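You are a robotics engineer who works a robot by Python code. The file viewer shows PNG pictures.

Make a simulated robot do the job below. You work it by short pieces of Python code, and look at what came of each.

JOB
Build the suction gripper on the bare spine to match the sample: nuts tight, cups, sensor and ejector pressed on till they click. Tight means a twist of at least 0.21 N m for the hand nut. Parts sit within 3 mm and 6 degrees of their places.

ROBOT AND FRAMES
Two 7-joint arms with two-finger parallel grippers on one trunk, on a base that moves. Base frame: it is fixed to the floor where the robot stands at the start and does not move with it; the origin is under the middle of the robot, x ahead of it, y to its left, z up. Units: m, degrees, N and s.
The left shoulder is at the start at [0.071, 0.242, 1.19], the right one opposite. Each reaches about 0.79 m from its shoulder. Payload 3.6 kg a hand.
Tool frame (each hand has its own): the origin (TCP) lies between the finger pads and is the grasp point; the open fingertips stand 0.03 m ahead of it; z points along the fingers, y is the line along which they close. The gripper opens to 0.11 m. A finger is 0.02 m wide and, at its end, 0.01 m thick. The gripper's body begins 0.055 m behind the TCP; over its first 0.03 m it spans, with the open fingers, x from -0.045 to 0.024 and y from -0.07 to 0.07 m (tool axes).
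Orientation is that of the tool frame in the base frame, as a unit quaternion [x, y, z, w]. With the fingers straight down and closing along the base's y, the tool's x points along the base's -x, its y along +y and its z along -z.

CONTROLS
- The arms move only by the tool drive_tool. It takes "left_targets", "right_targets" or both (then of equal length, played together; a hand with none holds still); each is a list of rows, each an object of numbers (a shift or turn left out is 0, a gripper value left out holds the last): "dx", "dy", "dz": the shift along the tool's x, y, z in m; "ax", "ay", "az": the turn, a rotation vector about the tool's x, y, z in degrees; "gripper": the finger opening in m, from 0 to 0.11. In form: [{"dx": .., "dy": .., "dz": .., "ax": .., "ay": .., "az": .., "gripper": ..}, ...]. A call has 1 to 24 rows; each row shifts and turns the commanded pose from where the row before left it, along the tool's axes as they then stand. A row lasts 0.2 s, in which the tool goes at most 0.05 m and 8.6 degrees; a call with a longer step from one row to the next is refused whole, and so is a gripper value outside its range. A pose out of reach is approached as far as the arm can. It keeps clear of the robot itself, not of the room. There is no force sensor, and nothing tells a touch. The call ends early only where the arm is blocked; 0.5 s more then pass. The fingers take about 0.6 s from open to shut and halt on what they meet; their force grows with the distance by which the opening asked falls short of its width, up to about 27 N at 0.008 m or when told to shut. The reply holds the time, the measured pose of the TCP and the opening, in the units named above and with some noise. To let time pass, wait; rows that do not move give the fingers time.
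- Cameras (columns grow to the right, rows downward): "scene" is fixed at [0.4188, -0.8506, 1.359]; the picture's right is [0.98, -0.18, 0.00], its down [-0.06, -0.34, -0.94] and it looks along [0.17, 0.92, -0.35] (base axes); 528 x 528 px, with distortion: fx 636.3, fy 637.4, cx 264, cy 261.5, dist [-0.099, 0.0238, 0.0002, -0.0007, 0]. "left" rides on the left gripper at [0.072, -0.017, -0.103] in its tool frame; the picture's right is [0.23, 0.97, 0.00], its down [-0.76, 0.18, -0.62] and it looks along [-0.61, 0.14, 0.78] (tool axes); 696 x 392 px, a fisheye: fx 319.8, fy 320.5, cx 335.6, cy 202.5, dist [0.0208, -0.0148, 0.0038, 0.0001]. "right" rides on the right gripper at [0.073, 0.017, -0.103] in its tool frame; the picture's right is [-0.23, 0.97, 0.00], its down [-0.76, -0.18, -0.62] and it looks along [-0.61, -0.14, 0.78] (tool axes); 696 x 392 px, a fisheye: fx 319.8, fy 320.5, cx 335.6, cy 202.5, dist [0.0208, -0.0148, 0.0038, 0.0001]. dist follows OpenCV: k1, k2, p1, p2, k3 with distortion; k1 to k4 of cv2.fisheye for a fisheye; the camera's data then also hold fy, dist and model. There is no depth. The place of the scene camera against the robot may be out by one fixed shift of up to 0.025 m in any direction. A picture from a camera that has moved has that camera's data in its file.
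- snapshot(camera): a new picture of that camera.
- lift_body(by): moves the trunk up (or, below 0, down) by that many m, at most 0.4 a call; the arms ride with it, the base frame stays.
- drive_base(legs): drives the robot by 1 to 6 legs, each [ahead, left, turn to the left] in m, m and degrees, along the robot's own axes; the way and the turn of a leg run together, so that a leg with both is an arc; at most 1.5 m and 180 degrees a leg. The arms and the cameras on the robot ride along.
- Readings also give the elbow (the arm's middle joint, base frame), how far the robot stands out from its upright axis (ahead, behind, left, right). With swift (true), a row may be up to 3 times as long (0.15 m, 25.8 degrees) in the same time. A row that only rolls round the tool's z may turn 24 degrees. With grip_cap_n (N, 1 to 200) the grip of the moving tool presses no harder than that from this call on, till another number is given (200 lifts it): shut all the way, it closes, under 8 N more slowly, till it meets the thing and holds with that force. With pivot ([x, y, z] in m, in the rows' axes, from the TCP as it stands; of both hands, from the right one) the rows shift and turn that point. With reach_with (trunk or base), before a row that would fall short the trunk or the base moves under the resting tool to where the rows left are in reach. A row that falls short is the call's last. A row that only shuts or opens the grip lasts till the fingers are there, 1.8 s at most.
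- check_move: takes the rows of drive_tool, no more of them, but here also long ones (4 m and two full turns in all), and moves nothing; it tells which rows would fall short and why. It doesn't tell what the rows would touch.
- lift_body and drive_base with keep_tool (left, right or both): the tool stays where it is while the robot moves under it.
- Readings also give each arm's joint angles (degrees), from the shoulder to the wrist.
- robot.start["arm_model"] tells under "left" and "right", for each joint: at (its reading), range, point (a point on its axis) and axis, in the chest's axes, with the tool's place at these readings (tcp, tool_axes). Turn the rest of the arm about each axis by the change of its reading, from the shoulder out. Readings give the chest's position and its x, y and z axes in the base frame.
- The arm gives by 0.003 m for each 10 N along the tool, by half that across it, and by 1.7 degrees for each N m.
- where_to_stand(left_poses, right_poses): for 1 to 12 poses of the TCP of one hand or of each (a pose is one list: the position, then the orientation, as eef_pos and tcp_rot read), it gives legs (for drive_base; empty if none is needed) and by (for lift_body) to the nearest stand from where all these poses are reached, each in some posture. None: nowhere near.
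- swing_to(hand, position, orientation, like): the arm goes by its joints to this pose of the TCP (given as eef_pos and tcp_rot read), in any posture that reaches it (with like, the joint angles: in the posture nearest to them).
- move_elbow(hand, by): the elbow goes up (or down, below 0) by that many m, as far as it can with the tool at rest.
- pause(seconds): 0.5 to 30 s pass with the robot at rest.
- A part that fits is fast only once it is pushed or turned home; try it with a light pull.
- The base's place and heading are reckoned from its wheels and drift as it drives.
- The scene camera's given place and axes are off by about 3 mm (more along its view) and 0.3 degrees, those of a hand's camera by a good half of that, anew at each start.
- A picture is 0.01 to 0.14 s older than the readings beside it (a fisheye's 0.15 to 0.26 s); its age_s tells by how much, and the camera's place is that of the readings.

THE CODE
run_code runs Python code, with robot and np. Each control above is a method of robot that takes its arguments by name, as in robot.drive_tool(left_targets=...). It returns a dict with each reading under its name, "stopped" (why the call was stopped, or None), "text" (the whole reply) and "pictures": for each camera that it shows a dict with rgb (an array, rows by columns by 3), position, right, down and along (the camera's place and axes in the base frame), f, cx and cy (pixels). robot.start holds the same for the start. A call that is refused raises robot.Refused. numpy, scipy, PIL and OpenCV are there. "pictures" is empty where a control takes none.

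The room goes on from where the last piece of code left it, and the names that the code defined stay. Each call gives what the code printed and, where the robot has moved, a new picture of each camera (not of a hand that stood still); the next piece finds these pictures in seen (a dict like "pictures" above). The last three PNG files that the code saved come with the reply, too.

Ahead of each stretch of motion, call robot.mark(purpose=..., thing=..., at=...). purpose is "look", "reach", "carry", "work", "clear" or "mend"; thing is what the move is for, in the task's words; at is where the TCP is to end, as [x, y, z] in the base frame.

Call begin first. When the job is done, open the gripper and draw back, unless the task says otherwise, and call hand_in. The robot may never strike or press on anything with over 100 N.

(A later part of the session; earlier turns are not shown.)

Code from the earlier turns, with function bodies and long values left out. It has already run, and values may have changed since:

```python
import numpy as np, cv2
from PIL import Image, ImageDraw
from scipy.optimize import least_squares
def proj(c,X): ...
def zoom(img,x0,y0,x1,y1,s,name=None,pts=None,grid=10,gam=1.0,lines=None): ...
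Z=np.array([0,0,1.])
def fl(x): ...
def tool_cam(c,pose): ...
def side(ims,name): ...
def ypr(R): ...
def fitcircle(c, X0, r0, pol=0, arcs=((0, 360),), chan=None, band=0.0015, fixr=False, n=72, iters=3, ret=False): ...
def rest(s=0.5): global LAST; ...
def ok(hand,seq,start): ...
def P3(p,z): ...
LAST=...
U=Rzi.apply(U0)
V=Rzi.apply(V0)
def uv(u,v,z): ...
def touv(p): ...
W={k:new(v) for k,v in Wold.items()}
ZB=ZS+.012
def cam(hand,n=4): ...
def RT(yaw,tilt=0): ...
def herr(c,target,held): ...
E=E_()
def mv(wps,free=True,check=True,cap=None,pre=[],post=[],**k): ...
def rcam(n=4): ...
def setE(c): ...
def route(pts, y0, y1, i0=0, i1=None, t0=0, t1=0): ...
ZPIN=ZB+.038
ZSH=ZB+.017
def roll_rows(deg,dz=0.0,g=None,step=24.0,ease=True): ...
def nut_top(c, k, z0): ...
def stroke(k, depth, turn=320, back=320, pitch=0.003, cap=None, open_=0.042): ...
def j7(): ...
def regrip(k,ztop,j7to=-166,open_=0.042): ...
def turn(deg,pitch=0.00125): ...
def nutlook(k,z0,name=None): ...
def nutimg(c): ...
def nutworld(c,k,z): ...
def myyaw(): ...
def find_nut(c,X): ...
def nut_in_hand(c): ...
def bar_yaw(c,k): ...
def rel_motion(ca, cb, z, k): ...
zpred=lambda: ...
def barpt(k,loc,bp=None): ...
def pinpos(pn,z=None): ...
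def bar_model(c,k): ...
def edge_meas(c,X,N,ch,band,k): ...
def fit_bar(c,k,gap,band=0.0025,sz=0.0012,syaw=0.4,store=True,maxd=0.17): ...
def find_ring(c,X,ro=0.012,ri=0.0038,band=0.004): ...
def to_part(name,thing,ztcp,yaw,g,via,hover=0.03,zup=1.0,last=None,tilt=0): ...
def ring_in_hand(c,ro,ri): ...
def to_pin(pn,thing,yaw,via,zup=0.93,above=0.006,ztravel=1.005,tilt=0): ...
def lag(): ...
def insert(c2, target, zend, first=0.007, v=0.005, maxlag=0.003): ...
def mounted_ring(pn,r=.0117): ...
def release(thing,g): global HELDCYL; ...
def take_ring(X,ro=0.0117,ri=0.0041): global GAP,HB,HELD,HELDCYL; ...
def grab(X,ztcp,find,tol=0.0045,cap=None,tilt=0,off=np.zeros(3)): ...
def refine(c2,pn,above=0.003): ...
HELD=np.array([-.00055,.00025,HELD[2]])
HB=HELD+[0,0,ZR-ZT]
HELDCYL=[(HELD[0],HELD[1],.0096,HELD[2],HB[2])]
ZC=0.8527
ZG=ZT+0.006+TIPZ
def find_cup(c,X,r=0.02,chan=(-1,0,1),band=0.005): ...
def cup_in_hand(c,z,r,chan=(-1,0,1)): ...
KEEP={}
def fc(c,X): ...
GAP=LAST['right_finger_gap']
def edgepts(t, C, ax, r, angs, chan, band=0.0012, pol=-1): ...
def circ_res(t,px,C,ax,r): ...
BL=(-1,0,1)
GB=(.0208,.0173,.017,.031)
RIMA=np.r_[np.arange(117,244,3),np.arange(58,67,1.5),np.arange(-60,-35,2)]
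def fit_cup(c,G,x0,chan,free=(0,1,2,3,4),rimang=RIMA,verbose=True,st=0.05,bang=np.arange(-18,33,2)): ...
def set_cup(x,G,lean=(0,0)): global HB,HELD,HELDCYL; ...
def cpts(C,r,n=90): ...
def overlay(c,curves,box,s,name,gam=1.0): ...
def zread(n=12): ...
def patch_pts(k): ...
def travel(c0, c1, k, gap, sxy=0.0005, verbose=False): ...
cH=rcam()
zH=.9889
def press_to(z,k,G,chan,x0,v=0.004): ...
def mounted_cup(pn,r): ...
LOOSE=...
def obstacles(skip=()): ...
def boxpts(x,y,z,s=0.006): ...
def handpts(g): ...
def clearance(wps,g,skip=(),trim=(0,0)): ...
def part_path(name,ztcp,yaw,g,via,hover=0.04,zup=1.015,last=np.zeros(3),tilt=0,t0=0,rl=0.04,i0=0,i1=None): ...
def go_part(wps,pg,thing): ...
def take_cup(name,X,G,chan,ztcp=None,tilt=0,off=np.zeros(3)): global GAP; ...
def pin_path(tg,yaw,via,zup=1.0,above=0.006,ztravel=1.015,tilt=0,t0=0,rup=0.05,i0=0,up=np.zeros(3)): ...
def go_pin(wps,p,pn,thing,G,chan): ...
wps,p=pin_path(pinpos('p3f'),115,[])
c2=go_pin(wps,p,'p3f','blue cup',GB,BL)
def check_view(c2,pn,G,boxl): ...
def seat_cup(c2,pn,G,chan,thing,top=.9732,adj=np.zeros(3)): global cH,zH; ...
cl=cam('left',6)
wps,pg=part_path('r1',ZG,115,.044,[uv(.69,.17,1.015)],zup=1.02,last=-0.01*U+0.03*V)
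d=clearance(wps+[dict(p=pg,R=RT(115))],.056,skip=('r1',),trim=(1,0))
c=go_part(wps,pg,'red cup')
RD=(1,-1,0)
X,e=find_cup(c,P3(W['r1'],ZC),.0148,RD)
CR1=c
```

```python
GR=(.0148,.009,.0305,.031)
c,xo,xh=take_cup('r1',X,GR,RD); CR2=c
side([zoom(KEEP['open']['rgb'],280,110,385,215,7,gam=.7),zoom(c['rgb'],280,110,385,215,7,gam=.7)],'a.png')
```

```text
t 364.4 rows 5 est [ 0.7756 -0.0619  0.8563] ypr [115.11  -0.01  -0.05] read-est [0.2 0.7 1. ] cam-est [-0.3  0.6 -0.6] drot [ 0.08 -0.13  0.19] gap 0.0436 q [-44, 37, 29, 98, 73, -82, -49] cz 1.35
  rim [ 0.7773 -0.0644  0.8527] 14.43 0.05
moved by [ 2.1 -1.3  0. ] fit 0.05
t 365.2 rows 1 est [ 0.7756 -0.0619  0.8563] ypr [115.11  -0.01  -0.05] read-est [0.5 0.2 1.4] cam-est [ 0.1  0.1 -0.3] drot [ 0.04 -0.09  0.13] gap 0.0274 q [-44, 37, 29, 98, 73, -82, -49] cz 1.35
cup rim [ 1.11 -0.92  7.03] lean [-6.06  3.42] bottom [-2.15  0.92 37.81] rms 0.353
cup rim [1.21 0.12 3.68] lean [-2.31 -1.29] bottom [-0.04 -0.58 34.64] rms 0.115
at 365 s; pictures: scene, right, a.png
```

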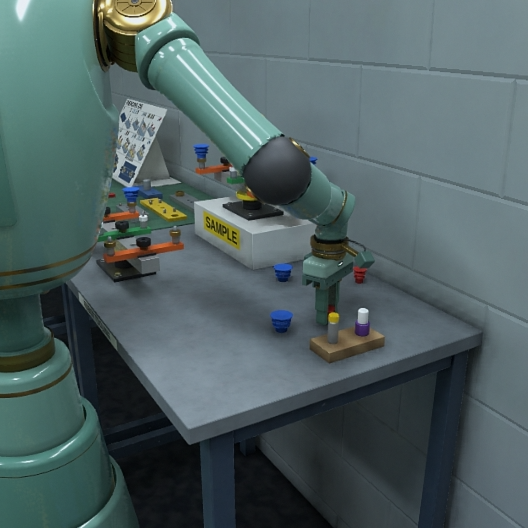

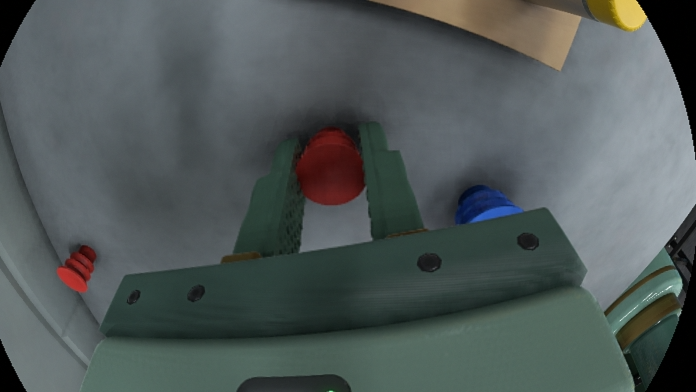

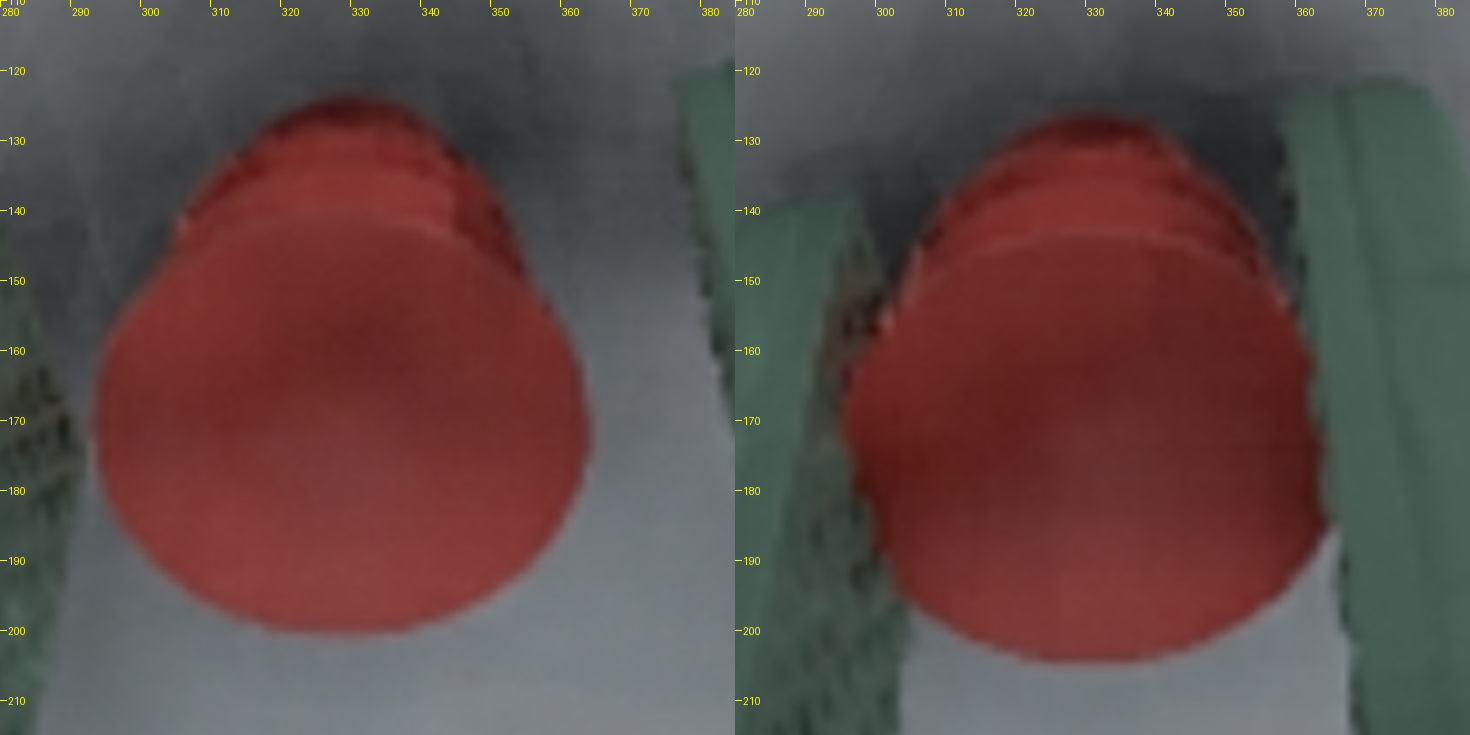

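```python
t=tool_cam(CR1,CR1['hand']); zz=.8966-ZC
a,r1,e1=fitcircle(t,[0.002,0.002,zz],.0149,-1,chan=RD,band=.002,arcs=((70,310),)); print(a*1e3,r1*1e3,e1)
for an in range(-40,70,10):
    p2,g=edgepts(t,a+[0,0,.0305],Z,.009,[an],RD,.003); rr=circ_res(t,p2,a+[0,0,.0305],Z,0) if len(p2) else []
    p3,g=edgepts(t,a+[0,0,.017],Z,.0125,[an],RD,.003); r3=circ_res(t,p3,a+[0,0,.017],Z,0) if len(p3) else []
    print(an,np.round(np.array(rr)*1e3,2),np.round(np.array(r3)*1e3,2))
c=rcam(6); t=tool_cam(c,c['hand'])
for rr in (.0148,.0149):
    x,hb=fit_cup(c,(rr,.009,.0305,.031),[.001,.0002,.0036,0,0],RD,rimang=np.r_[np.arange(126,236,3)],bang=np.arange(-10,38,2))
x=np.array([.001,.0002,.0036]);out=[]
for an in np.arange(-180,180,10):
    p,g=edgepts(t,x[:3],Z,.0148,[an],RD,.001)
    out.append((int(an),float(round(circ_res(t,p,x[:3],Z,.0148)[0]*1e3,2)),int(g[0]*10)) if len(p) else (int(an),None))
print(out)
```

```text
[ 2.04100401  2.4126532  43.9       ] 14.901124708036875 0.042474433593542436
-40 [9.35] [12.05]
-30 [8.55] [12.4]
-20 [8.4] [12.6]
-10 [8.25] [12.55]
0 [8.1] [12.75]
10 [8.05] [12.85]
20 [8.2] [12.85]
30 [8.1] [12.65]
40 [8.3] [12.75]
50 [8.2] [12.6]
60 [9.25] [12.55]
cup rim [1.9  0.3  3.03] lean [-3.21 -1.47] bottom [ 0.16 -0.49 33.98] rms 0.069
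cup rim [0.88 0.05 4.2 ] lean [-2.19 -1.26] bottom [-0.3  -0.63 35.17] rms 0.068
[(-180, 0.25, 18), (-170, 0.1, 18), (-160, 0.2, 18), (-150, 0.4, 18), (-140, 0.3, 20), (-130, 0.3, 20), (-120, 0.4, 20), (-110, -0.15, 17), (-100, -0.45, 14), (-90, -0.75, 10), (-80, -0.55, 18), (-70, -0.15, 19), (-60, 0.15, 21), (-50, 0.3, 15), (-40, 0.2, 20), (-30, 0.65, 17), (-20, 0.2, 3), (-10, None), (0, None), (10, None), (20, None), (30, 0.9, 0), (40, 0.65, 3), (50, 0.75, 6), (60, 0.3, 21), (70, -0.3, 22), (80, -0.75, 10), (90, -0.75, 5), (100, -0.75, 9), (110, -0.75, 8), (120, -0.3, 16), (130, -0.15, 17), (140, -0.1, 18), (150, -0.1, 21), (160, -0.0, 20), (170, 0.2, 20)]
at 365 s; pictures: none, as the robot has not moved
```

```python
GR=(.01485,.00815,.0305,.031)
RIMR=np.r_[np.arange(126,241,3),np.arange(-62,-38,3)]; BANGR=np.arange(-8,44,2)
_fit_cup=fit_cup
def fit_cup(c,G,x0,chan,**k):
    if G[0]<.018: k.setdefault('rimang',RIMR); k.setdefault('bang',BANGR)
    return _fit_cup(c,G,x0,chan,**k)
fit_cup(CR1,GR,[.002,.0024,.0439,0,0],RD,free=(0,1,3,4))
x,hb=fit_cup(c,GR,[.001,.0002,.0033,0,0],RD)
x,hb=fit_cup(c,GR,[.001,.0002,.0033,0,0],RD,free=(0,1,3,4))
```

```text
cup rim [ 1.99  2.29 43.9 ] lean [-0.07  0.83] bottom [ 1.95  2.74 74.9 ] rms 0.053
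cup rim [1.04 0.04 3.43] lean [ 0.08 -0.69] bottom [ 1.08 -0.34 34.43] rms 0.063
cup rim [1.17 0.1  3.3 ] lean [-0.05 -0.85] bottom [ 1.14 -0.36 34.3 ] rms 0.063
at 365 s; pictures: none, as the robot has not moved
```

```python
def set_cup(x,G,lean=(0,0)):
    global HELD,HB,HELDCYL
    HELD=np.array(x[:3]); HB=HELD+np.array([lean[0],lean[1],1.])*G[3]; rn=.0118 if G[0]>.018 else .0088
    HELDCYL=[(HELD[0],HELD[1],G[0]+.0005,HELD[2],HELD[2]+.003),(HELD[0],HELD[1],G[0]*.86+.0005,HELD[2],HELD[2]+.02),(HELD[0],HELD[1],rn,HELD[2],HB[2])]
set_cup([.0011,.0001,.0034],GR,(0,-.008))
wps,p=pin_path(pinpos('p2n'),150,[uv(.65,.16,1.015)],zup=.94)
d=clearance(wps,GAP,trim=(0,2)); assert d>0.006
c2=go_pin(wps,p,'p2n','red cup',GR,RD)
check_view(c2,'p2n',GR,None)
```

```text
19 rows; nearest: [('spine', 0.49, 0.41, 24, 'row', 16, [-0.01, -0.01, 0.03]), ('spine', 0.61, 0.27, 33, 'row', 11, [0.0, -0.01, 0.03]), ('block', 0.68, -0.2, 40, 'row', 0, [0.01, 0.03, 0.01]), ('bA', 0.68, -0.04, 40, 'row', 0, [-0.01, 0.03, 0.01]), ('sen', 0.72, -0.16, 45, 'row', 0, [0.02, 0.07, -0.06])]
t 369.5 rows 19 est [0.4833 0.408  0.9916] ypr [150.06  -0.06   0.14] read-est [-0.5 -0.   0.3] cam-est [-0.2 -0.2 -0.4] drot [-0.27 -0.06  0.11] gap 0.0274 q [41, 16, -57, 100, 93, -136, 23] cz 1.3516
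elbow [0.6164 0.1596 1.1221]
fix u,v,z,yaw [ 0.23 -0.4  -0.33 -0.2 ] sd [0.13 0.25 0.4 ] bar [-0.72  0.05 -0.2 ] rms 0.16 {'hS': (40, 0.06), 'e-10.29': (11, -0.02), 'e-10.43': (31, 0.05), 'e10.43': (31, 0.06), 'side': (39, -0.09), 'end-1': (6, -0.04)}
held - target (u,v,z) mm [-0.97 -0.91  5.52] yaw 149.86
cup rim [1.07 0.12 3.12] lean [-0.46 -1.07] bottom [ 0.82 -0.46 34.12] rms 0.07
at 370 s; pictures: scene, right, a.png
```

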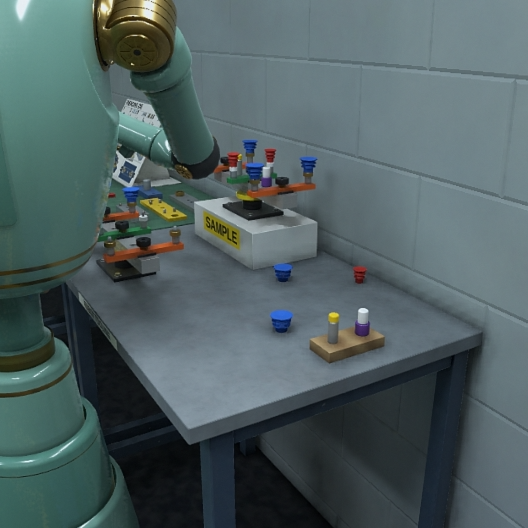

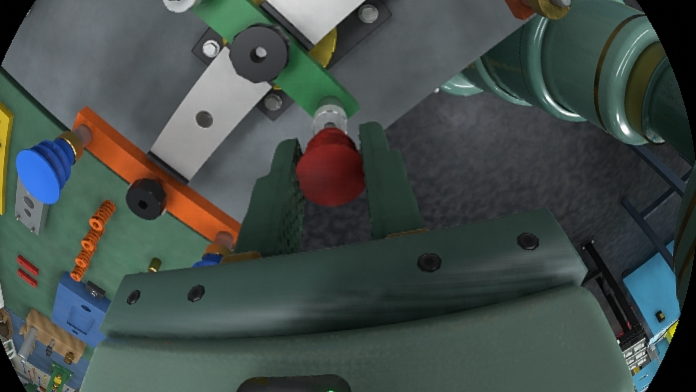

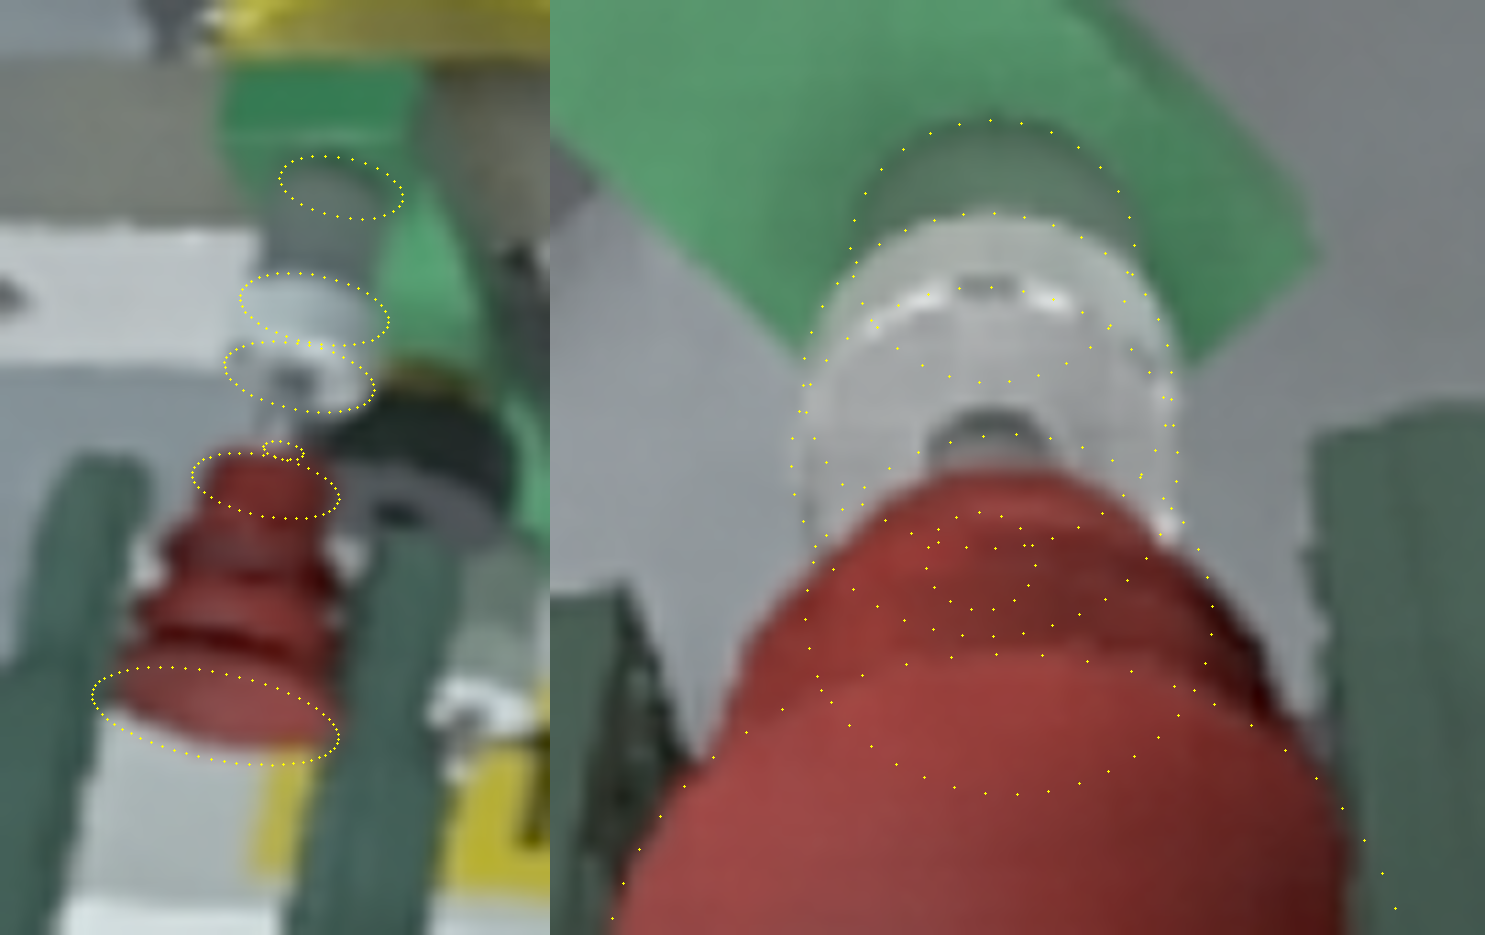

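```python
def ydir(a): return np.cos(np.radians(a))*U+np.sin(np.radians(a))*V
set_cup([.00107,.0001,.0032],GR,(-.003,-.01))
seat_cup(c2,'p2n',GR,RD,'red cup',adj=0.0006*ydir(150)-0.001*Z)
cl=cam('left',6); zoom(cl['rgb'],280,20,380,140,7,'a.png')
```

```text
t 371.0 rows 3 est [0.4845 0.4083 0.9805] ypr [149.86  -0.     0.  ] read-est [-0.3 -2.   0.4] cam-est [ 0.8 -0.7  0.4] drot [-0.01 -0.16  0.18] gap 0.0274 q [39, 15, -55, 99, 90, -135, 21] cz 1.3513
cup rim [1.17 0.19 2.99] lean [-0.52 -1.13] bottom [ 0.89 -0.42 33.99] rms 0.081
entry give 0.6 read 0.2 [ 0.6 -0.7  0.6]
t 372.2 rows 3 est [0.4845 0.4083 0.9704] ypr [149.86  -0.     0.  ] read-est [-1.1 -1.   5.2] cam-est [0.4 0.7 5.2] drot [-0.09 -0.1   0.18] gap 0.0274 q [38, 15, -55, 98, 88, -134, 19] cz 1.3519
>> cmd 0.9704 true 0.9765 give 6.1 mm (read 5.2) | xy [ 0.4 -0.5] | rim z 3.10 lean [0.7 0.8] | top 0.9734 gap 0.0274
t 373.6 rows 3 est [0.4845 0.4083 0.9792] ypr [149.86  -0.     0.  ] read-est [-1.  -0.7 -3.6] cam-est [ 0.5  1.1 -3.7] drot [-0.2  -0.02  0.17] gap 0.0274 q [38, 15, -56, 98, 89, -134, 20] cz 1.3515
>> cmd 0.9792 true 0.9764 give -2.8 mm (read -3.7) | xy [ 0.4 -0.4] | rim z 2.48 lean [0.6 0.4] | top 0.9740 gap 0.0274
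HOLDS
at 374 s; pictures: scene, right, a.png
```

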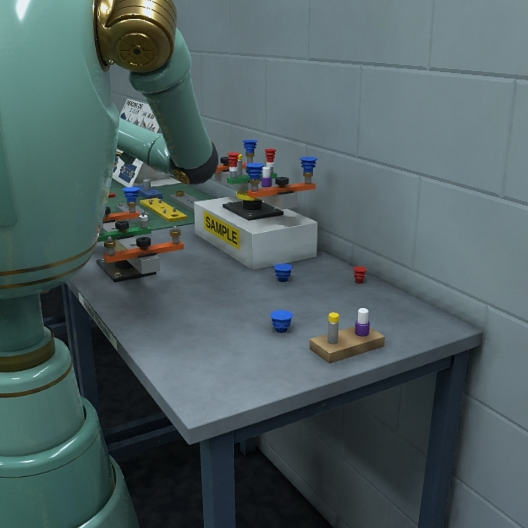

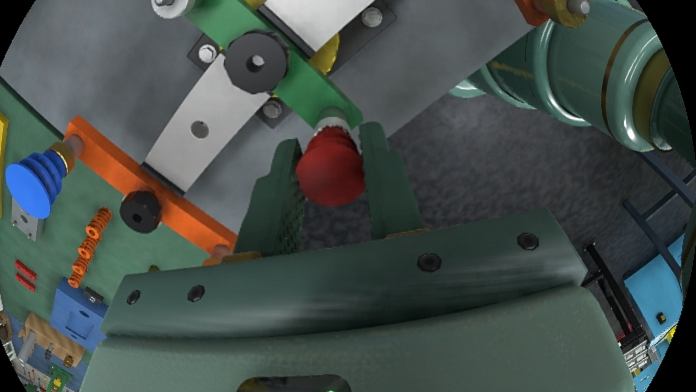

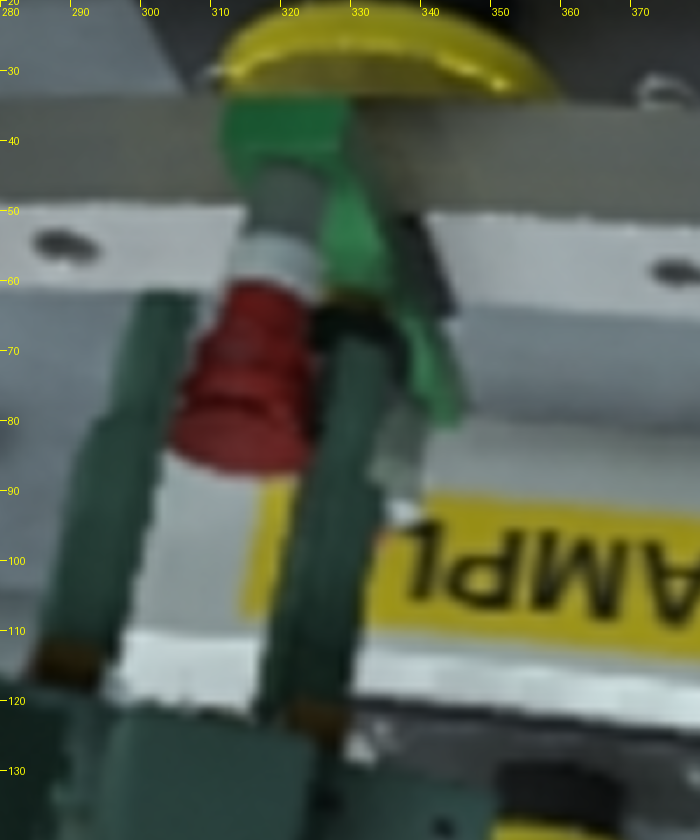

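```python
release('red cup',0.044); mounted_cup('p2n',.015)
def _fit_cup(c,G,x0,chan,free=(0,1,2,3,4),rimang=RIMA,verbose=True,st=0.05,bang=np.arange(-18,33,2)):
    t=tool_cam(c,c['hand']); x=np.array(x0,float); l0=x[3:].copy()
    for band in (0.002,0.001):
        ax=np.array([x[3],x[4],1.]); ax/=np.linalg.norm(ax)
        p1,g1=edgepts(t,x[:3],ax,G[0],rimang,chan,band); p2,g2=edgepts(t,x[:3]+ax*G[2],ax,G[1],bang,chan,band)
        def f(y):
            z=x.copy(); z[list(free)]=y; ax=np.array([z[3],z[4],1.]); ax/=np.linalg.norm(ax)
            return np.r_[circ_res(t,p1,z[:3],ax,G[0])*1e3,circ_res(t,p2,z[:3]+ax*G[2],ax,G[1])*1e3,(z[3:]-l0)/st*0.1]
        s=least_squares(f,x[list(free)],loss='soft_l1',f_scale=0.08,x_scale=np.array([1e-3,1e-3,1e-3,.03,.03])[list(free)]); x[list(free)]=s.x
    ax=np.array([x[3],x[4],1.]); ax/=np.linalg.norm(ax); hb=x[:3]+ax*G[3]
    if verbose: print('cup rim',np.round(x[:3]*1e3,2),'lean',np.round(np.degrees(np.arctan(x[3:])),2),'bottom',np.round(hb*1e3,2),'rms',round(np.sqrt(np.mean(s.fun**2)),3))
    return x,hb
wps,pg=part_path('r2',ZG,0,.044,[uv(.70,.16,1.02)],zup=1.02,last=-0.035*U+0.005*V,tilt=10)
d=clearance(wps+[dict(p=pg,R=RT(0,10))],.044,skip=('r2',),trim=(1,0))
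print(ok('right',[(w['p'],w['R']) for w in wps]+[(pg,RT(0,10))],(E.p,E.R)))
```

```text
25 rows; nearest: [('spine', 0.49, 0.41, 7, 'row', 1, [0.0, -0.02, 0.03]), ('wall', 1.0, -1.0, 13, 'row', 23, [-0.04, 0.0, -0.06]), ('spine', 0.54, 0.41, 38, 'row', 1, [0.01, -0.03, 0.03]), ('spine', 0.61, 0.27, 42, 'row', 7, [0.01, -0.02, 0.03]), ('sample cup', 0.81, 0.27, 48, 'row', 16, [-0.04, 0.07, -0.06])]
ok
at 375 s; pictures: scene, right
```

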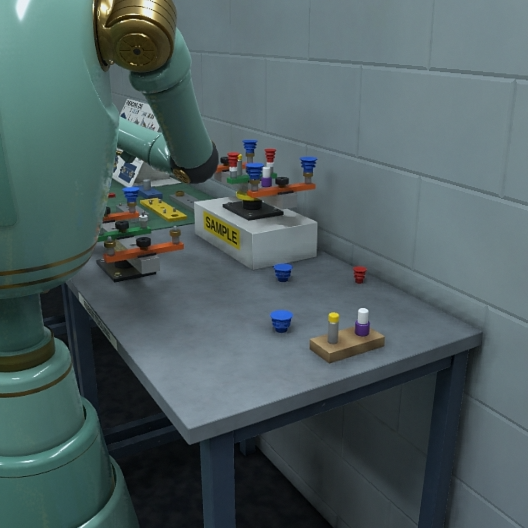

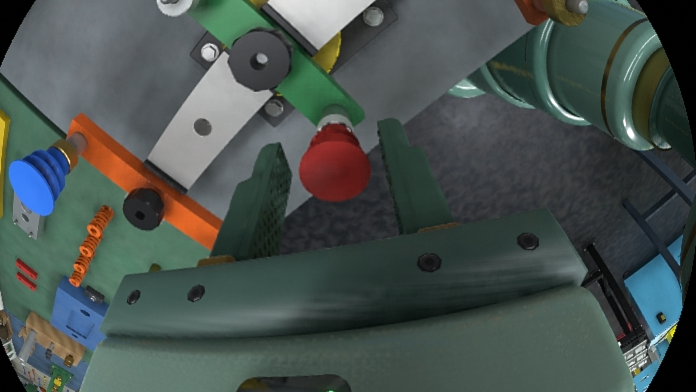

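```python
c=go_part(wps,pg,'red cup')
def find_cup(c,X,r=0.02,chan=(-1,0,1),band=0.005):
    p,R=c['hand']; a0=np.degrees(np.arctan2(*R.apply([1,0,0])[[1,0]]))-8
    a,r1,e1=fitcircle(c,X,r,-1,chan=chan,band=band,arcs=((a0+65,a0+295),))
    a,r1,e1=fitcircle(c,a,r1,-1,chan=chan,band=0.0015,arcs=((a0+65,a0+295),))
    print('  rim',touv(a),round(r1*1e3,2),round(e1,2)); return a,e1
X,e=find_cup(c,P3(W['r2'],ZC),.0148,RD); CR3=c
```

```text
t 380.4 rows 24 est [0.9595 0.0696 0.8955] ypr [ 0.08  9.88 -0.08] read-est [ 0.5 -0.5  0.9] cam-est [ 1.1  0.  -1.3] drot [-0.18  0.15  0.1 ] gap 0.0441 q [6, 66, -22, 66, 84, -68, 68] cz 1.3511
elbow [ 0.7285 -0.0968  1.2144]
  rim [0.9561 0.0687 0.8527] 14.93 0.04
at 381 s; pictures: scene, right
```

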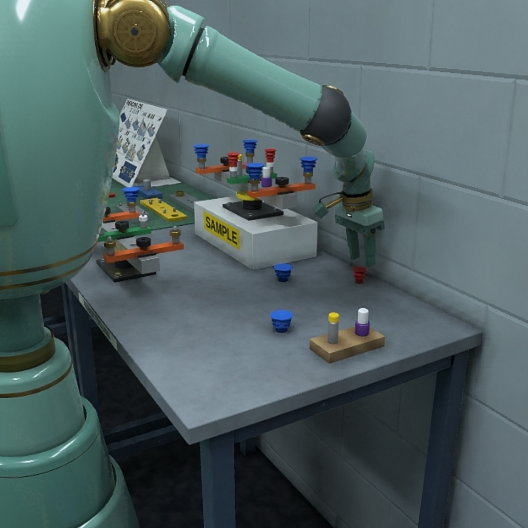

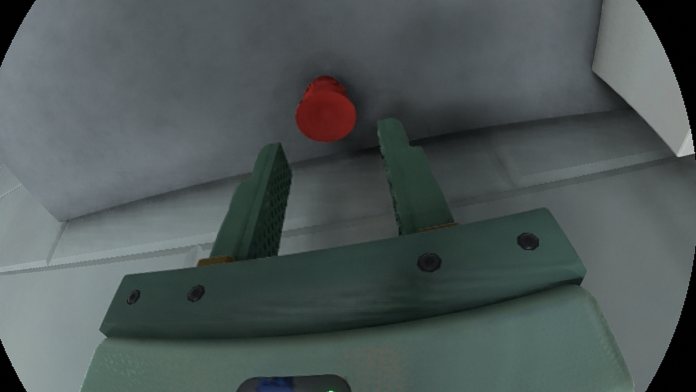

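```python
def take_cup(name,X,G,chan,ztcp=None,tilt=0,off=np.zeros(3)):
    global GAP
    def fc(c,X):
        KEEP['open']=c; return find_cup(c,X,G[0],chan,band=.004)
    c=grab(X,ZG if ztcp is None else ztcp,fc,tilt=tilt,off=off); GAP=LAST['right_finger_gap']; LOOSE.pop(name)
    z0=E.p[2]-ZC; l=np.tan(np.radians(tilt)); c=rcam(6)
    xh,hb=fit_cup(c,G,[z0*l,.0002,z0-.0008,l,0],chan); xh,hb=fit_cup(c,G,np.r_[xh[:3],l,0],chan)
    return c,xh,hb
c,xh,hb=take_cup('r2',X,GR,RD,tilt=10)
side([zoom(KEEP['open']['rgb'],280,100,385,215,7,gam=.7),zoom(c['rgb'],280,100,385,215,7,gam=.7)],'a.png')
```

```text
t 382.1 rows 5 est [0.9564 0.0688 0.8562] ypr [ 0.12 10.05  0.1 ] read-est [ 0.8 -0.4  0.7] cam-est [-0.   0.8 -0.7] drot [ 0.29 -0.06  0.15] gap 0.0441 q [8, 60, -24, 58, 80, -64, 64] cz 1.3511
  rim [0.9544 0.069  0.8527] 14.47 0.05
moved by [-1.7 -0.2  0. ] fit 0.05
t 383.0 rows 1 est [0.9564 0.0688 0.8562] ypr [ 0.12 10.05  0.1 ] read-est [-0.9  0.9  0.1] cam-est [0.5 2.3 0.3] drot [ 0.17 -0.01  0.16] gap 0.0273 q [9, 60, -24, 58, 80, -64, 64] cz 1.3511
cup rim [2.16 1.08 1.8 ] lean [ 7.58 -1.84] bottom [ 6.25  0.09 32.52] rms 0.09
cup rim [2.15 1.09 1.79] lean [ 7.62 -1.85] bottom [ 6.26  0.1  32.5 ] rms 0.081
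at 383 s; pictures: scene, right, a.png
```

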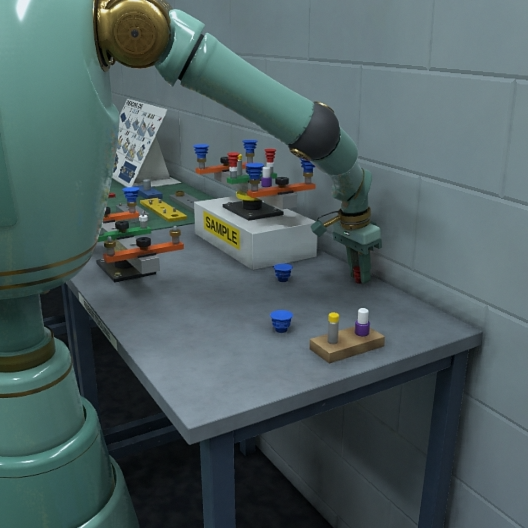

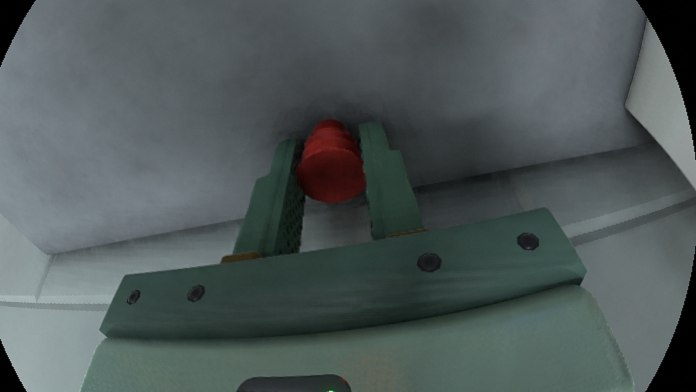

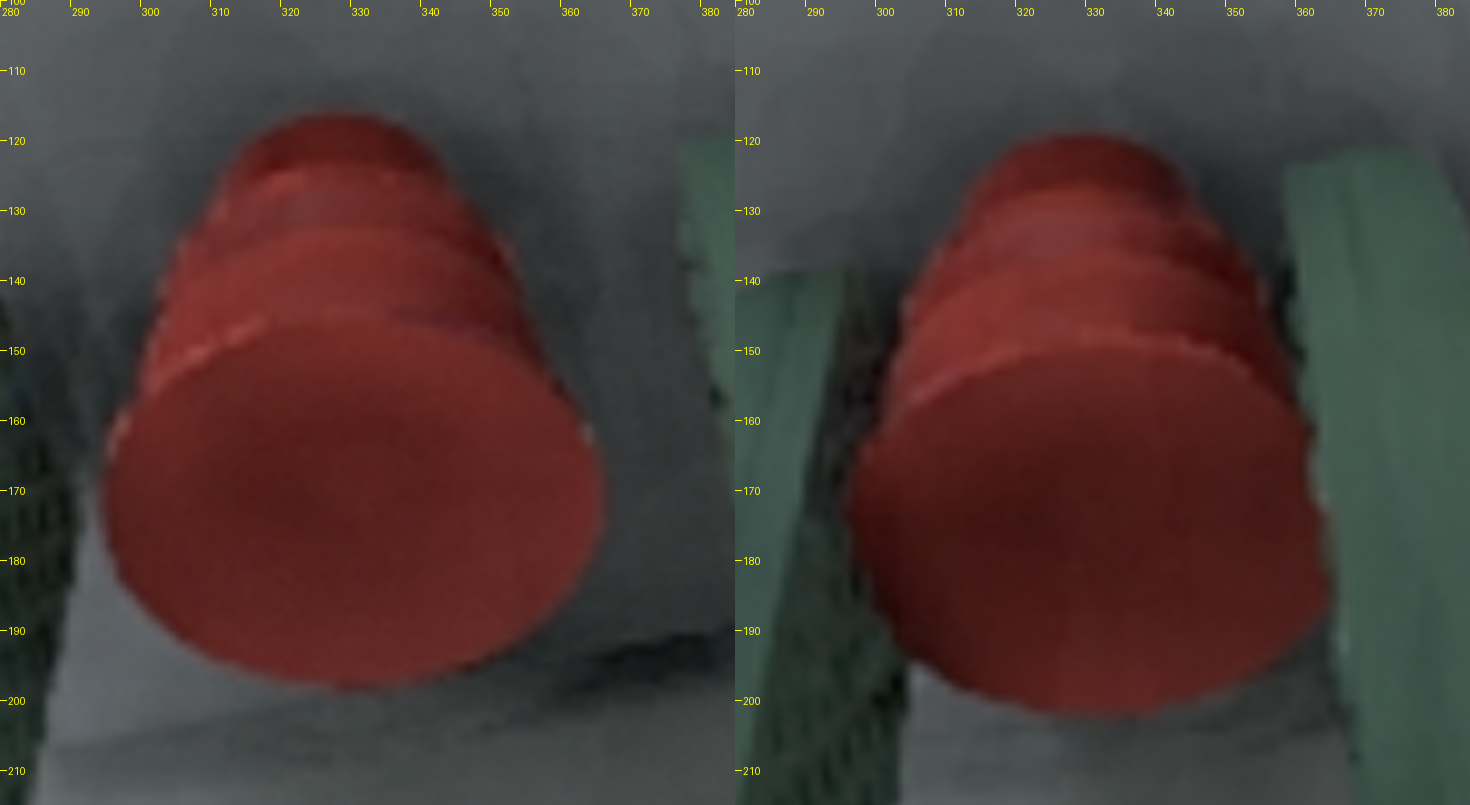

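```python
RIMR=np.arange(126,241,2)
l=np.tan(np.radians(10))
fit_cup(CR3,GR,[.0108,-.001,.0416,l,0],RD,rimang=np.arange(80,290,3))
for z in (.002,.003,.004):
    xh,hb=fit_cup(c,GR,[.001,.0002,z,l,0],RD,free=(0,1,3,4))
xh,hb=fit_cup(c,GR,[.001,.0002,.003,l,0],RD)
print(E.R.inv().apply(X-E.p))
t=tool_cam(c,c['hand']); ax=np.array([xh[3],xh[4],1.]); ax/=np.linalg.norm(ax); e1=np.array([1.,0,0])-ax*ax[0]; e1/=np.linalg.norm(e1); e2=np.cross(ax,e1); an=np.radians(np.arange(0,360,5))
ci=lambda C,r: C+r*(np.outer(np.cos(an),e1)+np.outer(np.sin(an),e2))
overlay(t,[ci(xh[:3],GR[0]),ci(xh[:3]+ax*GR[2],GR[1])],(285,110,375,210),9,'a.png',.6)
```

```text
cup rim [10.78 -0.78 41.06] lean [10.72 -0.16] bottom [16.55 -0.86 71.52] rms 0.05
cup rim [1.92 0.94 2.  ] lean [ 7.93 -1.51] bottom [ 6.19  0.13 32.69] rms 0.084
cup rim [0.71 0.65 3.  ] lean [ 9.8  -1.09] bottom [ 5.99  0.07 33.54] rms 0.086
cup rim [-0.52  0.32  4.  ] lean [11.8  -0.53] bottom [ 5.82  0.04 34.34] rms 0.106
cup rim [3.74 1.35 0.41] lean [ 5.25 -1.97] bottom [ 6.58  0.29 31.26] rms 0.091
[ 0.00089128 -0.00014466  0.00335132]
at 383 s; pictures: a.png
```

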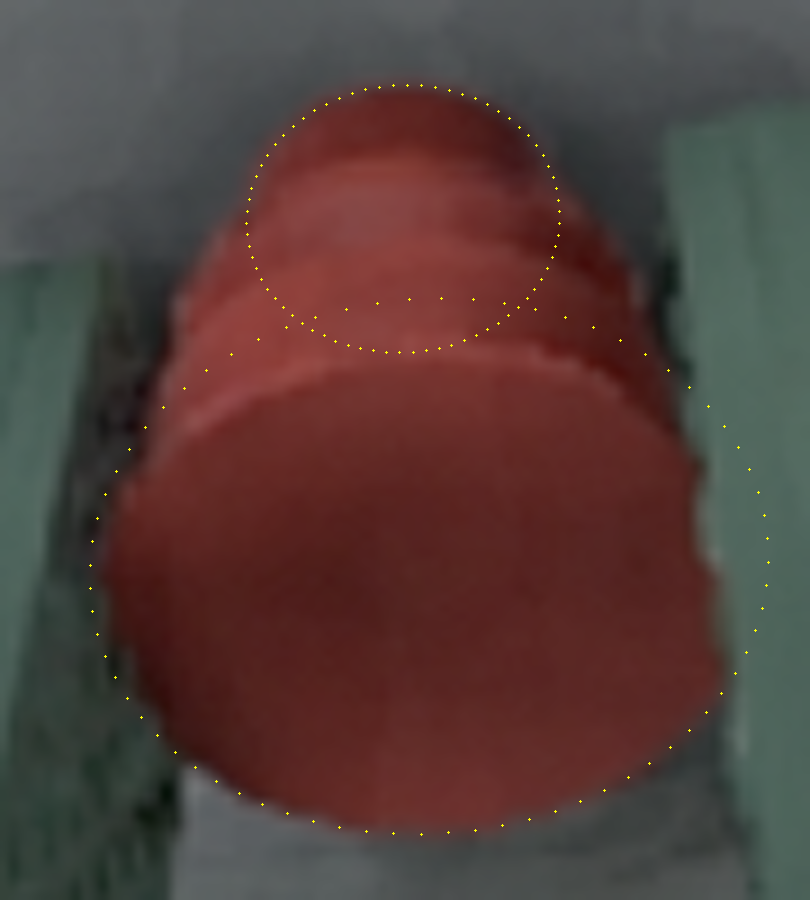

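```python
def set_cup(x,G,lean=(0,0)):
    global HELD,HB,HELDCYL,LEAN
    LEAN=np.array(lean,float); ax=np.r_[LEAN,1.]; ax/=np.linalg.norm(ax); HELD=np.array(x[:3]); HB=HELD+ax*G[3]; rn=.0118 if G[0]>.018 else .0088; M=HELD+ax*.014; N_=HELD+ax*.025
    HELDCYL=[(HELD[0],HELD[1],G[0]+.0005,HELD[2],HELD[2]+.003),(M[0],M[1],G[0]*.86+.0005,HELD[2],HELD[2]+.02),(N_[0],N_[1],rn+abs(LEAN[0])*.006,HELD[2],HB[2])]
set_cup([.0006,.0003,.0031],GR,(np.tan(np.radians(10)),-.007)); print(HB)
def go_pin(wps,p,pn,thing,G,chan):
    robot.mark(purpose='carry',thing=thing,at=fl(p-[0,0,.016])); mv(wps); rest(); print('elbow',touv(LAST['right_elbow']))
    c=fit_bar(rcam(6),'s'+pn[1],GAP); herr(c,pinpos(pn),HB); fit_cup(c,G,np.r_[HELD,LEAN],chan,free=(0,1,3,4)); return c
wps,p=pin_path(pinpos('p2f'),75,[uv(.70,.17,1.02)],zup=.94,tilt=10,t0=10,up=-0.035*U,ztravel=1.02,rup=.04)
d=clearance(wps,GAP,trim=(0,2)); assert d>0.006
print(ok('right',[(w['p'],w['R']) for w in wps],(E.p,E.R)))
c2=go_pin(wps,p,'p2f','red cup',GR,RD)
check_view(c2,'p2f',GR,None)
```

```text
[0.00598297 0.0000863  0.03362831]
18 rows; nearest: [('wall', 1.0, -1.0, 15, 'row', 0, [-0.04, -0.07, -0.06]), ('spine', 0.59, 0.41, 25, 'row', 15, [0.01, 0.0, 0.03]), ('sample cup', 0.81, 0.27, 40, 'row', 6, [-0.04, 0.07, -0.06]), ('spine', 0.61, 0.27, 43, 'row', 11, [0.01, 0.0, 0.03]), ('spine', 0.54, 0.41, 48, 'row', 15, [0.01, 0.02, 0.03])]
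ok
t 387.2 rows 18 est [0.5883 0.4089 0.9902] ypr [75.07 10.17  0.02] read-est [-0.4  0.5 -0.2] cam-est [-0.4  0.4 -0.6] drot [0.31 0.05 0.14] gap 0.0273 q [35, 27, -46, 103, 78, -120, 75] cz 1.353
elbow [0.6566 0.1051 1.1196]
fix u,v,z,yaw [ 0.36  0.16  1.3  -0.23] sd [0.12 0.3  0.32] bar [-0.6   0.27  0.36] rms 0.18 {'hS': (40, -0.08), 'e-10.43': (29, -0.01), 'e10.29': (6, -0.02), 'e10.43': (31, 0.05), 'side': (36, -0.17), 'end-1': (3, 0.12), 'end1': (9, 0.09)}
held - target (u,v,z) mm [-0.98  0.78  6.07] yaw 74.84
cup rim [0.71 0.27 3.1 ] lean [ 9.67 -0.11] bottom [ 5.92  0.21 33.66] rms 0.063
at 388 s; pictures: scene, right, a.png
```

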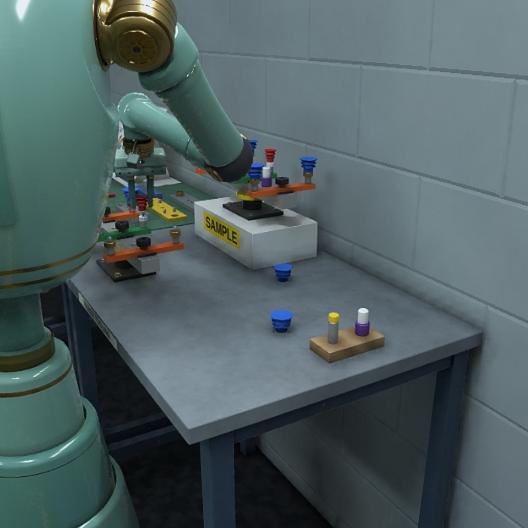

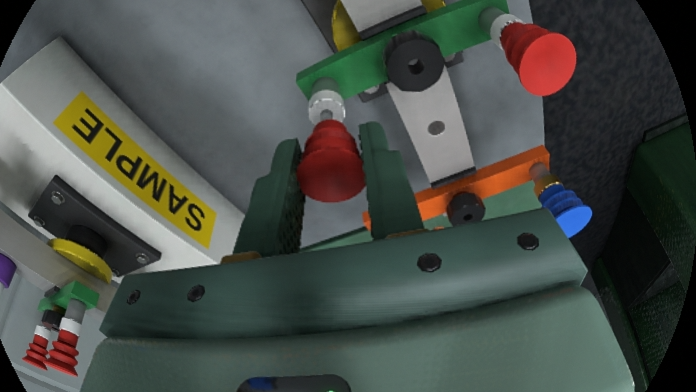

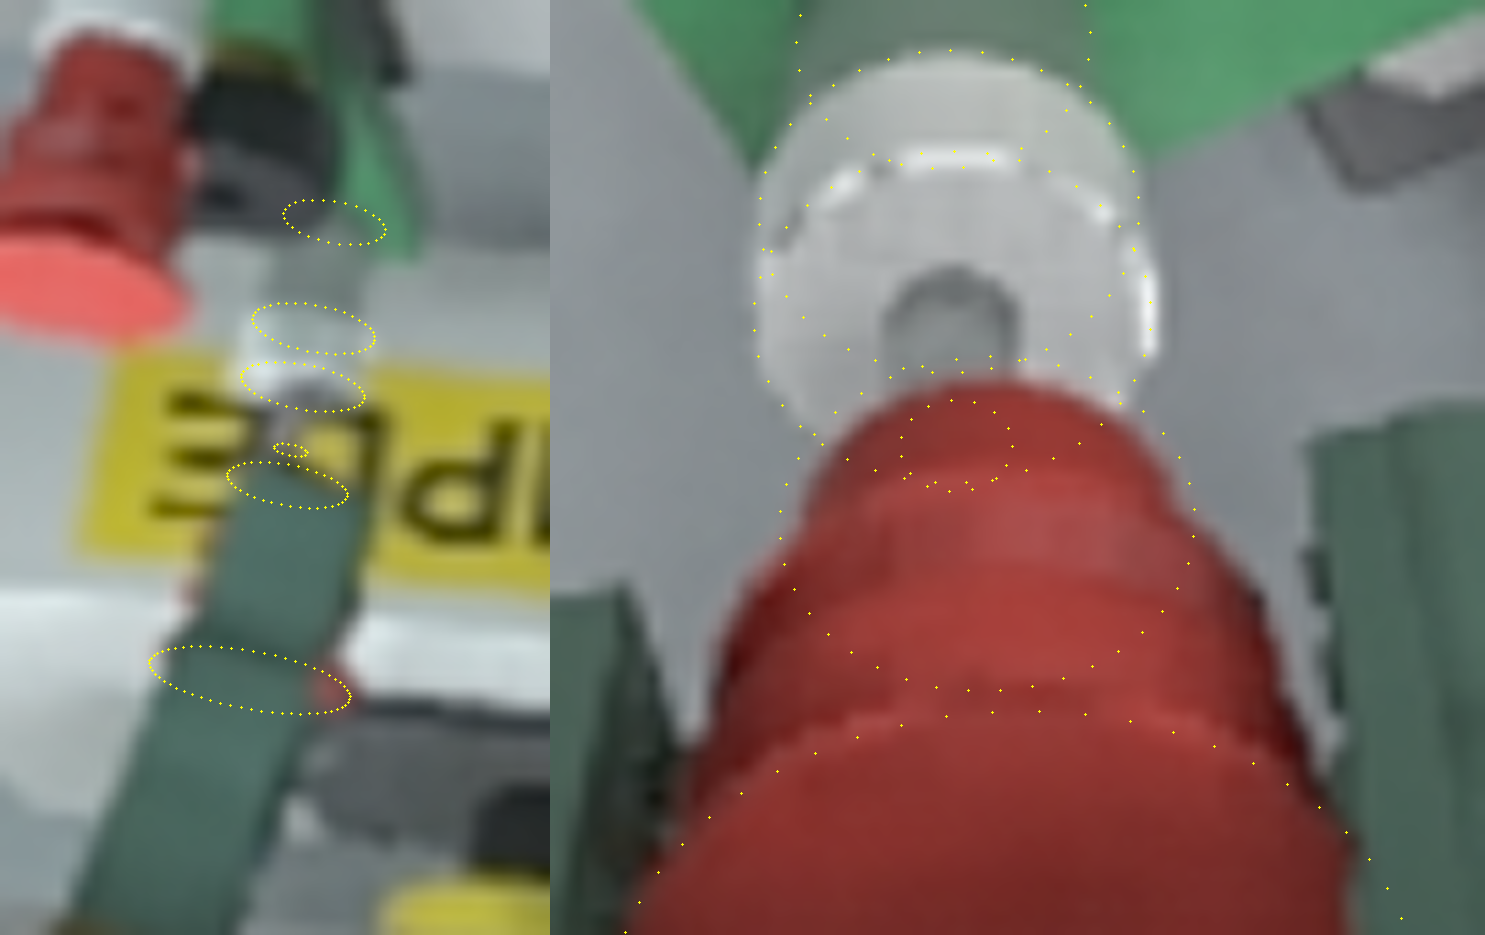

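```python
def seat_cup(c2,pn,G,chan,thing,top=.9735,adj=np.zeros(3)):
    global cH,zH
    setE(c2); E.p=E.p+adj; cH=rcam(4); zH=E.p[2]; k='s'+pn[1]
    R=RT(myyaw(),round(ypr(E.R)[1]/5)*5); o=R.apply(HB); p=pinpos(pn)-o; x0=np.r_[HELD,LEAN]
    xa,hba=fit_cup(cH,G,x0,chan,free=(0,1,3,4),verbose=False)
    mv([dict(p=p+[0,0,.003],R=R,r=0.001,v=0.004),dict(p=p-[0,0,.005],R=R,v=0.004)],free=False); rest()
    c=rcam(3); tv,cm=travel(cH,c,k,GAP); give=(tv[2]-cm[2]); x,hb=fit_cup(c,G,x0,chan,free=(0,1,3,4)); print('entry give',round(give,1),'read',round(lag()*1e3,1),np.round(tv-cm,1))
    if give>2.2 or np.linalg.norm(x[:2]-xa[:2])>0.0015 or np.abs(x[3:]-xa[3:]).max()>np.radians(4): raise RuntimeError('did not enter')
    zs=top-R.apply(HELD)[2]
    robot.mark(purpose='work',thing=thing,at=fl(P3(p,zs)))
    zt,x,c=press_to(zs-.006,k,G,chan,x0)
    zt2,x,c=press_to(zt+.0027,k,G,chan,x0)
    print('HOLDS' if zt2-zt<0.001 else 'CAME UP')
seat_cup(c2,'p2f',GR,RD,'red cup',adj=0.0005*ydir(75)-0.001*Z)
cl=cam('left',6); zoom(cl['rgb'],280,20,380,140,7,'a.png')
```

```text
t 388.8 rows 3 est [0.5897 0.4084 0.9805] ypr [74.84 10.    0.  ] read-est [-0.6 -2.   1. ] cam-est [-1.5 -0.9  0.9] drot [-0.38 -0.14  0.36] gap 0.0273 q [35, 27, -46, 102, 77, -119, 74] cz 1.3529
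cup rim [0.75 0.19 3.1 ] lean [9.55 0.25] bottom [ 5.9   0.33 33.67] rms 0.065
entry give -0.2 read 1.0 [-0.1 -0.8 -0.2]
t 390.0 rows 3 est [0.5897 0.4084 0.9707] ypr [74.84 10.    0.  ] read-est [-1.4 -2.1  5.9] cam-est [-2.  -1.2  6.1] drot [-0.15 -0.11  0.17] gap 0.0273 q [34, 27, -46, 101, 76, -118, 72] cz 1.3522
>> cmd 0.9707 true 0.9767 give 6.0 mm (read 6.0) | xy [-0.3 -0.9] | rim z 1.31 lean [ 6.2 -0.5] | top 0.9753 gap 0.0273
t 391.3 rows 3 est [0.5897 0.4084 0.9794] ypr [74.84 10.    0.  ] read-est [-1.4 -2.  -2.8] cam-est [-1.  -1.9 -2.3] drot [-0.46 -0.14  0.17] gap 0.0273 q [34, 27, -46, 102, 76, -118, 73] cz 1.3516
>> cmd 0.9794 true 0.9765 give -2.8 mm (read -2.5) | xy [-0.4 -1.1] | rim z 0.79 lean [ 5.3 -0.9] | top 0.9757 gap 0.0273
HOLDS
at 392 s; pictures: scene, right, a.png
```

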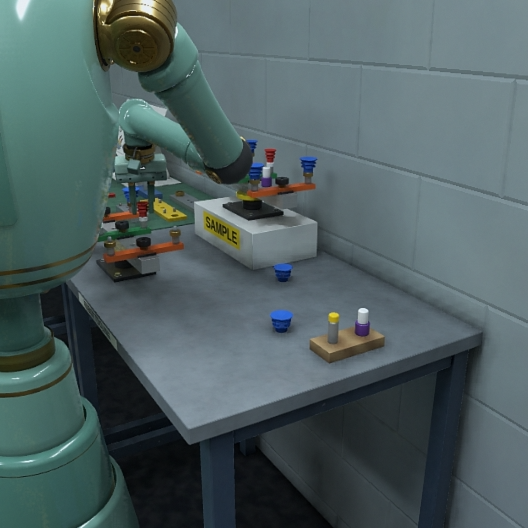

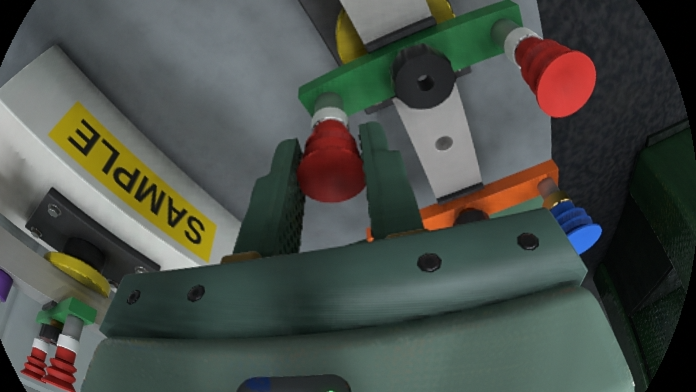

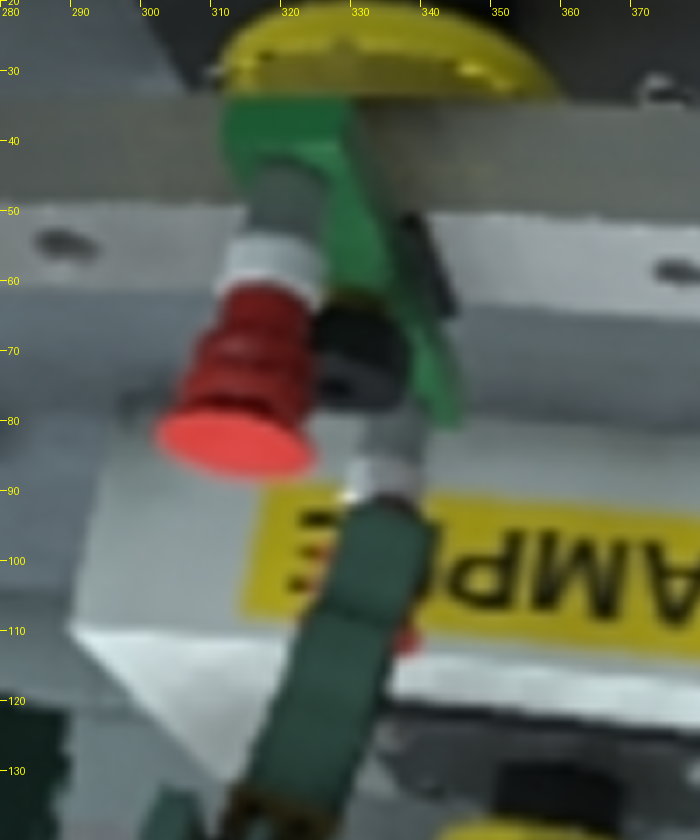

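```python
release('red cup',0.044); mounted_cup('p2f',.015)
wps,pg=part_path('bD',ZG,90,.044,[uv(.68,.20,1.02)],zup=1.02,last=-0.015*U-0.01*V,t0=10)
wps[1]['g']=.056
d=clearance(wps+[dict(p=pg,R=RT(90))],.056,skip=('bD',),trim=(2,0)); assert d>0.01
c=go_part(wps,pg,'blue cup')
X,e=find_cup(c,P3(W['bD'],ZC),.021)
```

```text
14 rows; nearest: [('spine', 0.59, 0.41, 15, 'row', 2, [0.0, 0.03, 0.03]), ('sample cup', 0.81, 0.27, 22, 'row', 8, [-0.04, -0.07, -0.06]), ('sample bars', 0.79, 0.25, 35, 'row', 8, [-0.04, -0.06, -0.06]), ('spine', 0.61, 0.27, 39, 'row', 5, [0.01, 0.04, 0.03]), ('sample box', 0.79, 0.25, 41, 'row', 13, [-0.04, -0.06, -0.06])]
t 395.5 rows 13 est [0.8167 0.164  0.8967] ypr [90.16 -0.15 -0.04] read-est [-0.1 -0.8 -0.3] cam-est [-0.7  0.1  1.1] drot [-0.27 -0.18  0.33] gap 0.0563 q [3, 58, -20, 91, 83, -89, 8] cz 1.3516
elbow [ 0.706  -0.0881  1.1785]
  rim [0.8176 0.1639 0.8527] 20.82 0.05
at 396 s; pictures: scene, right
```

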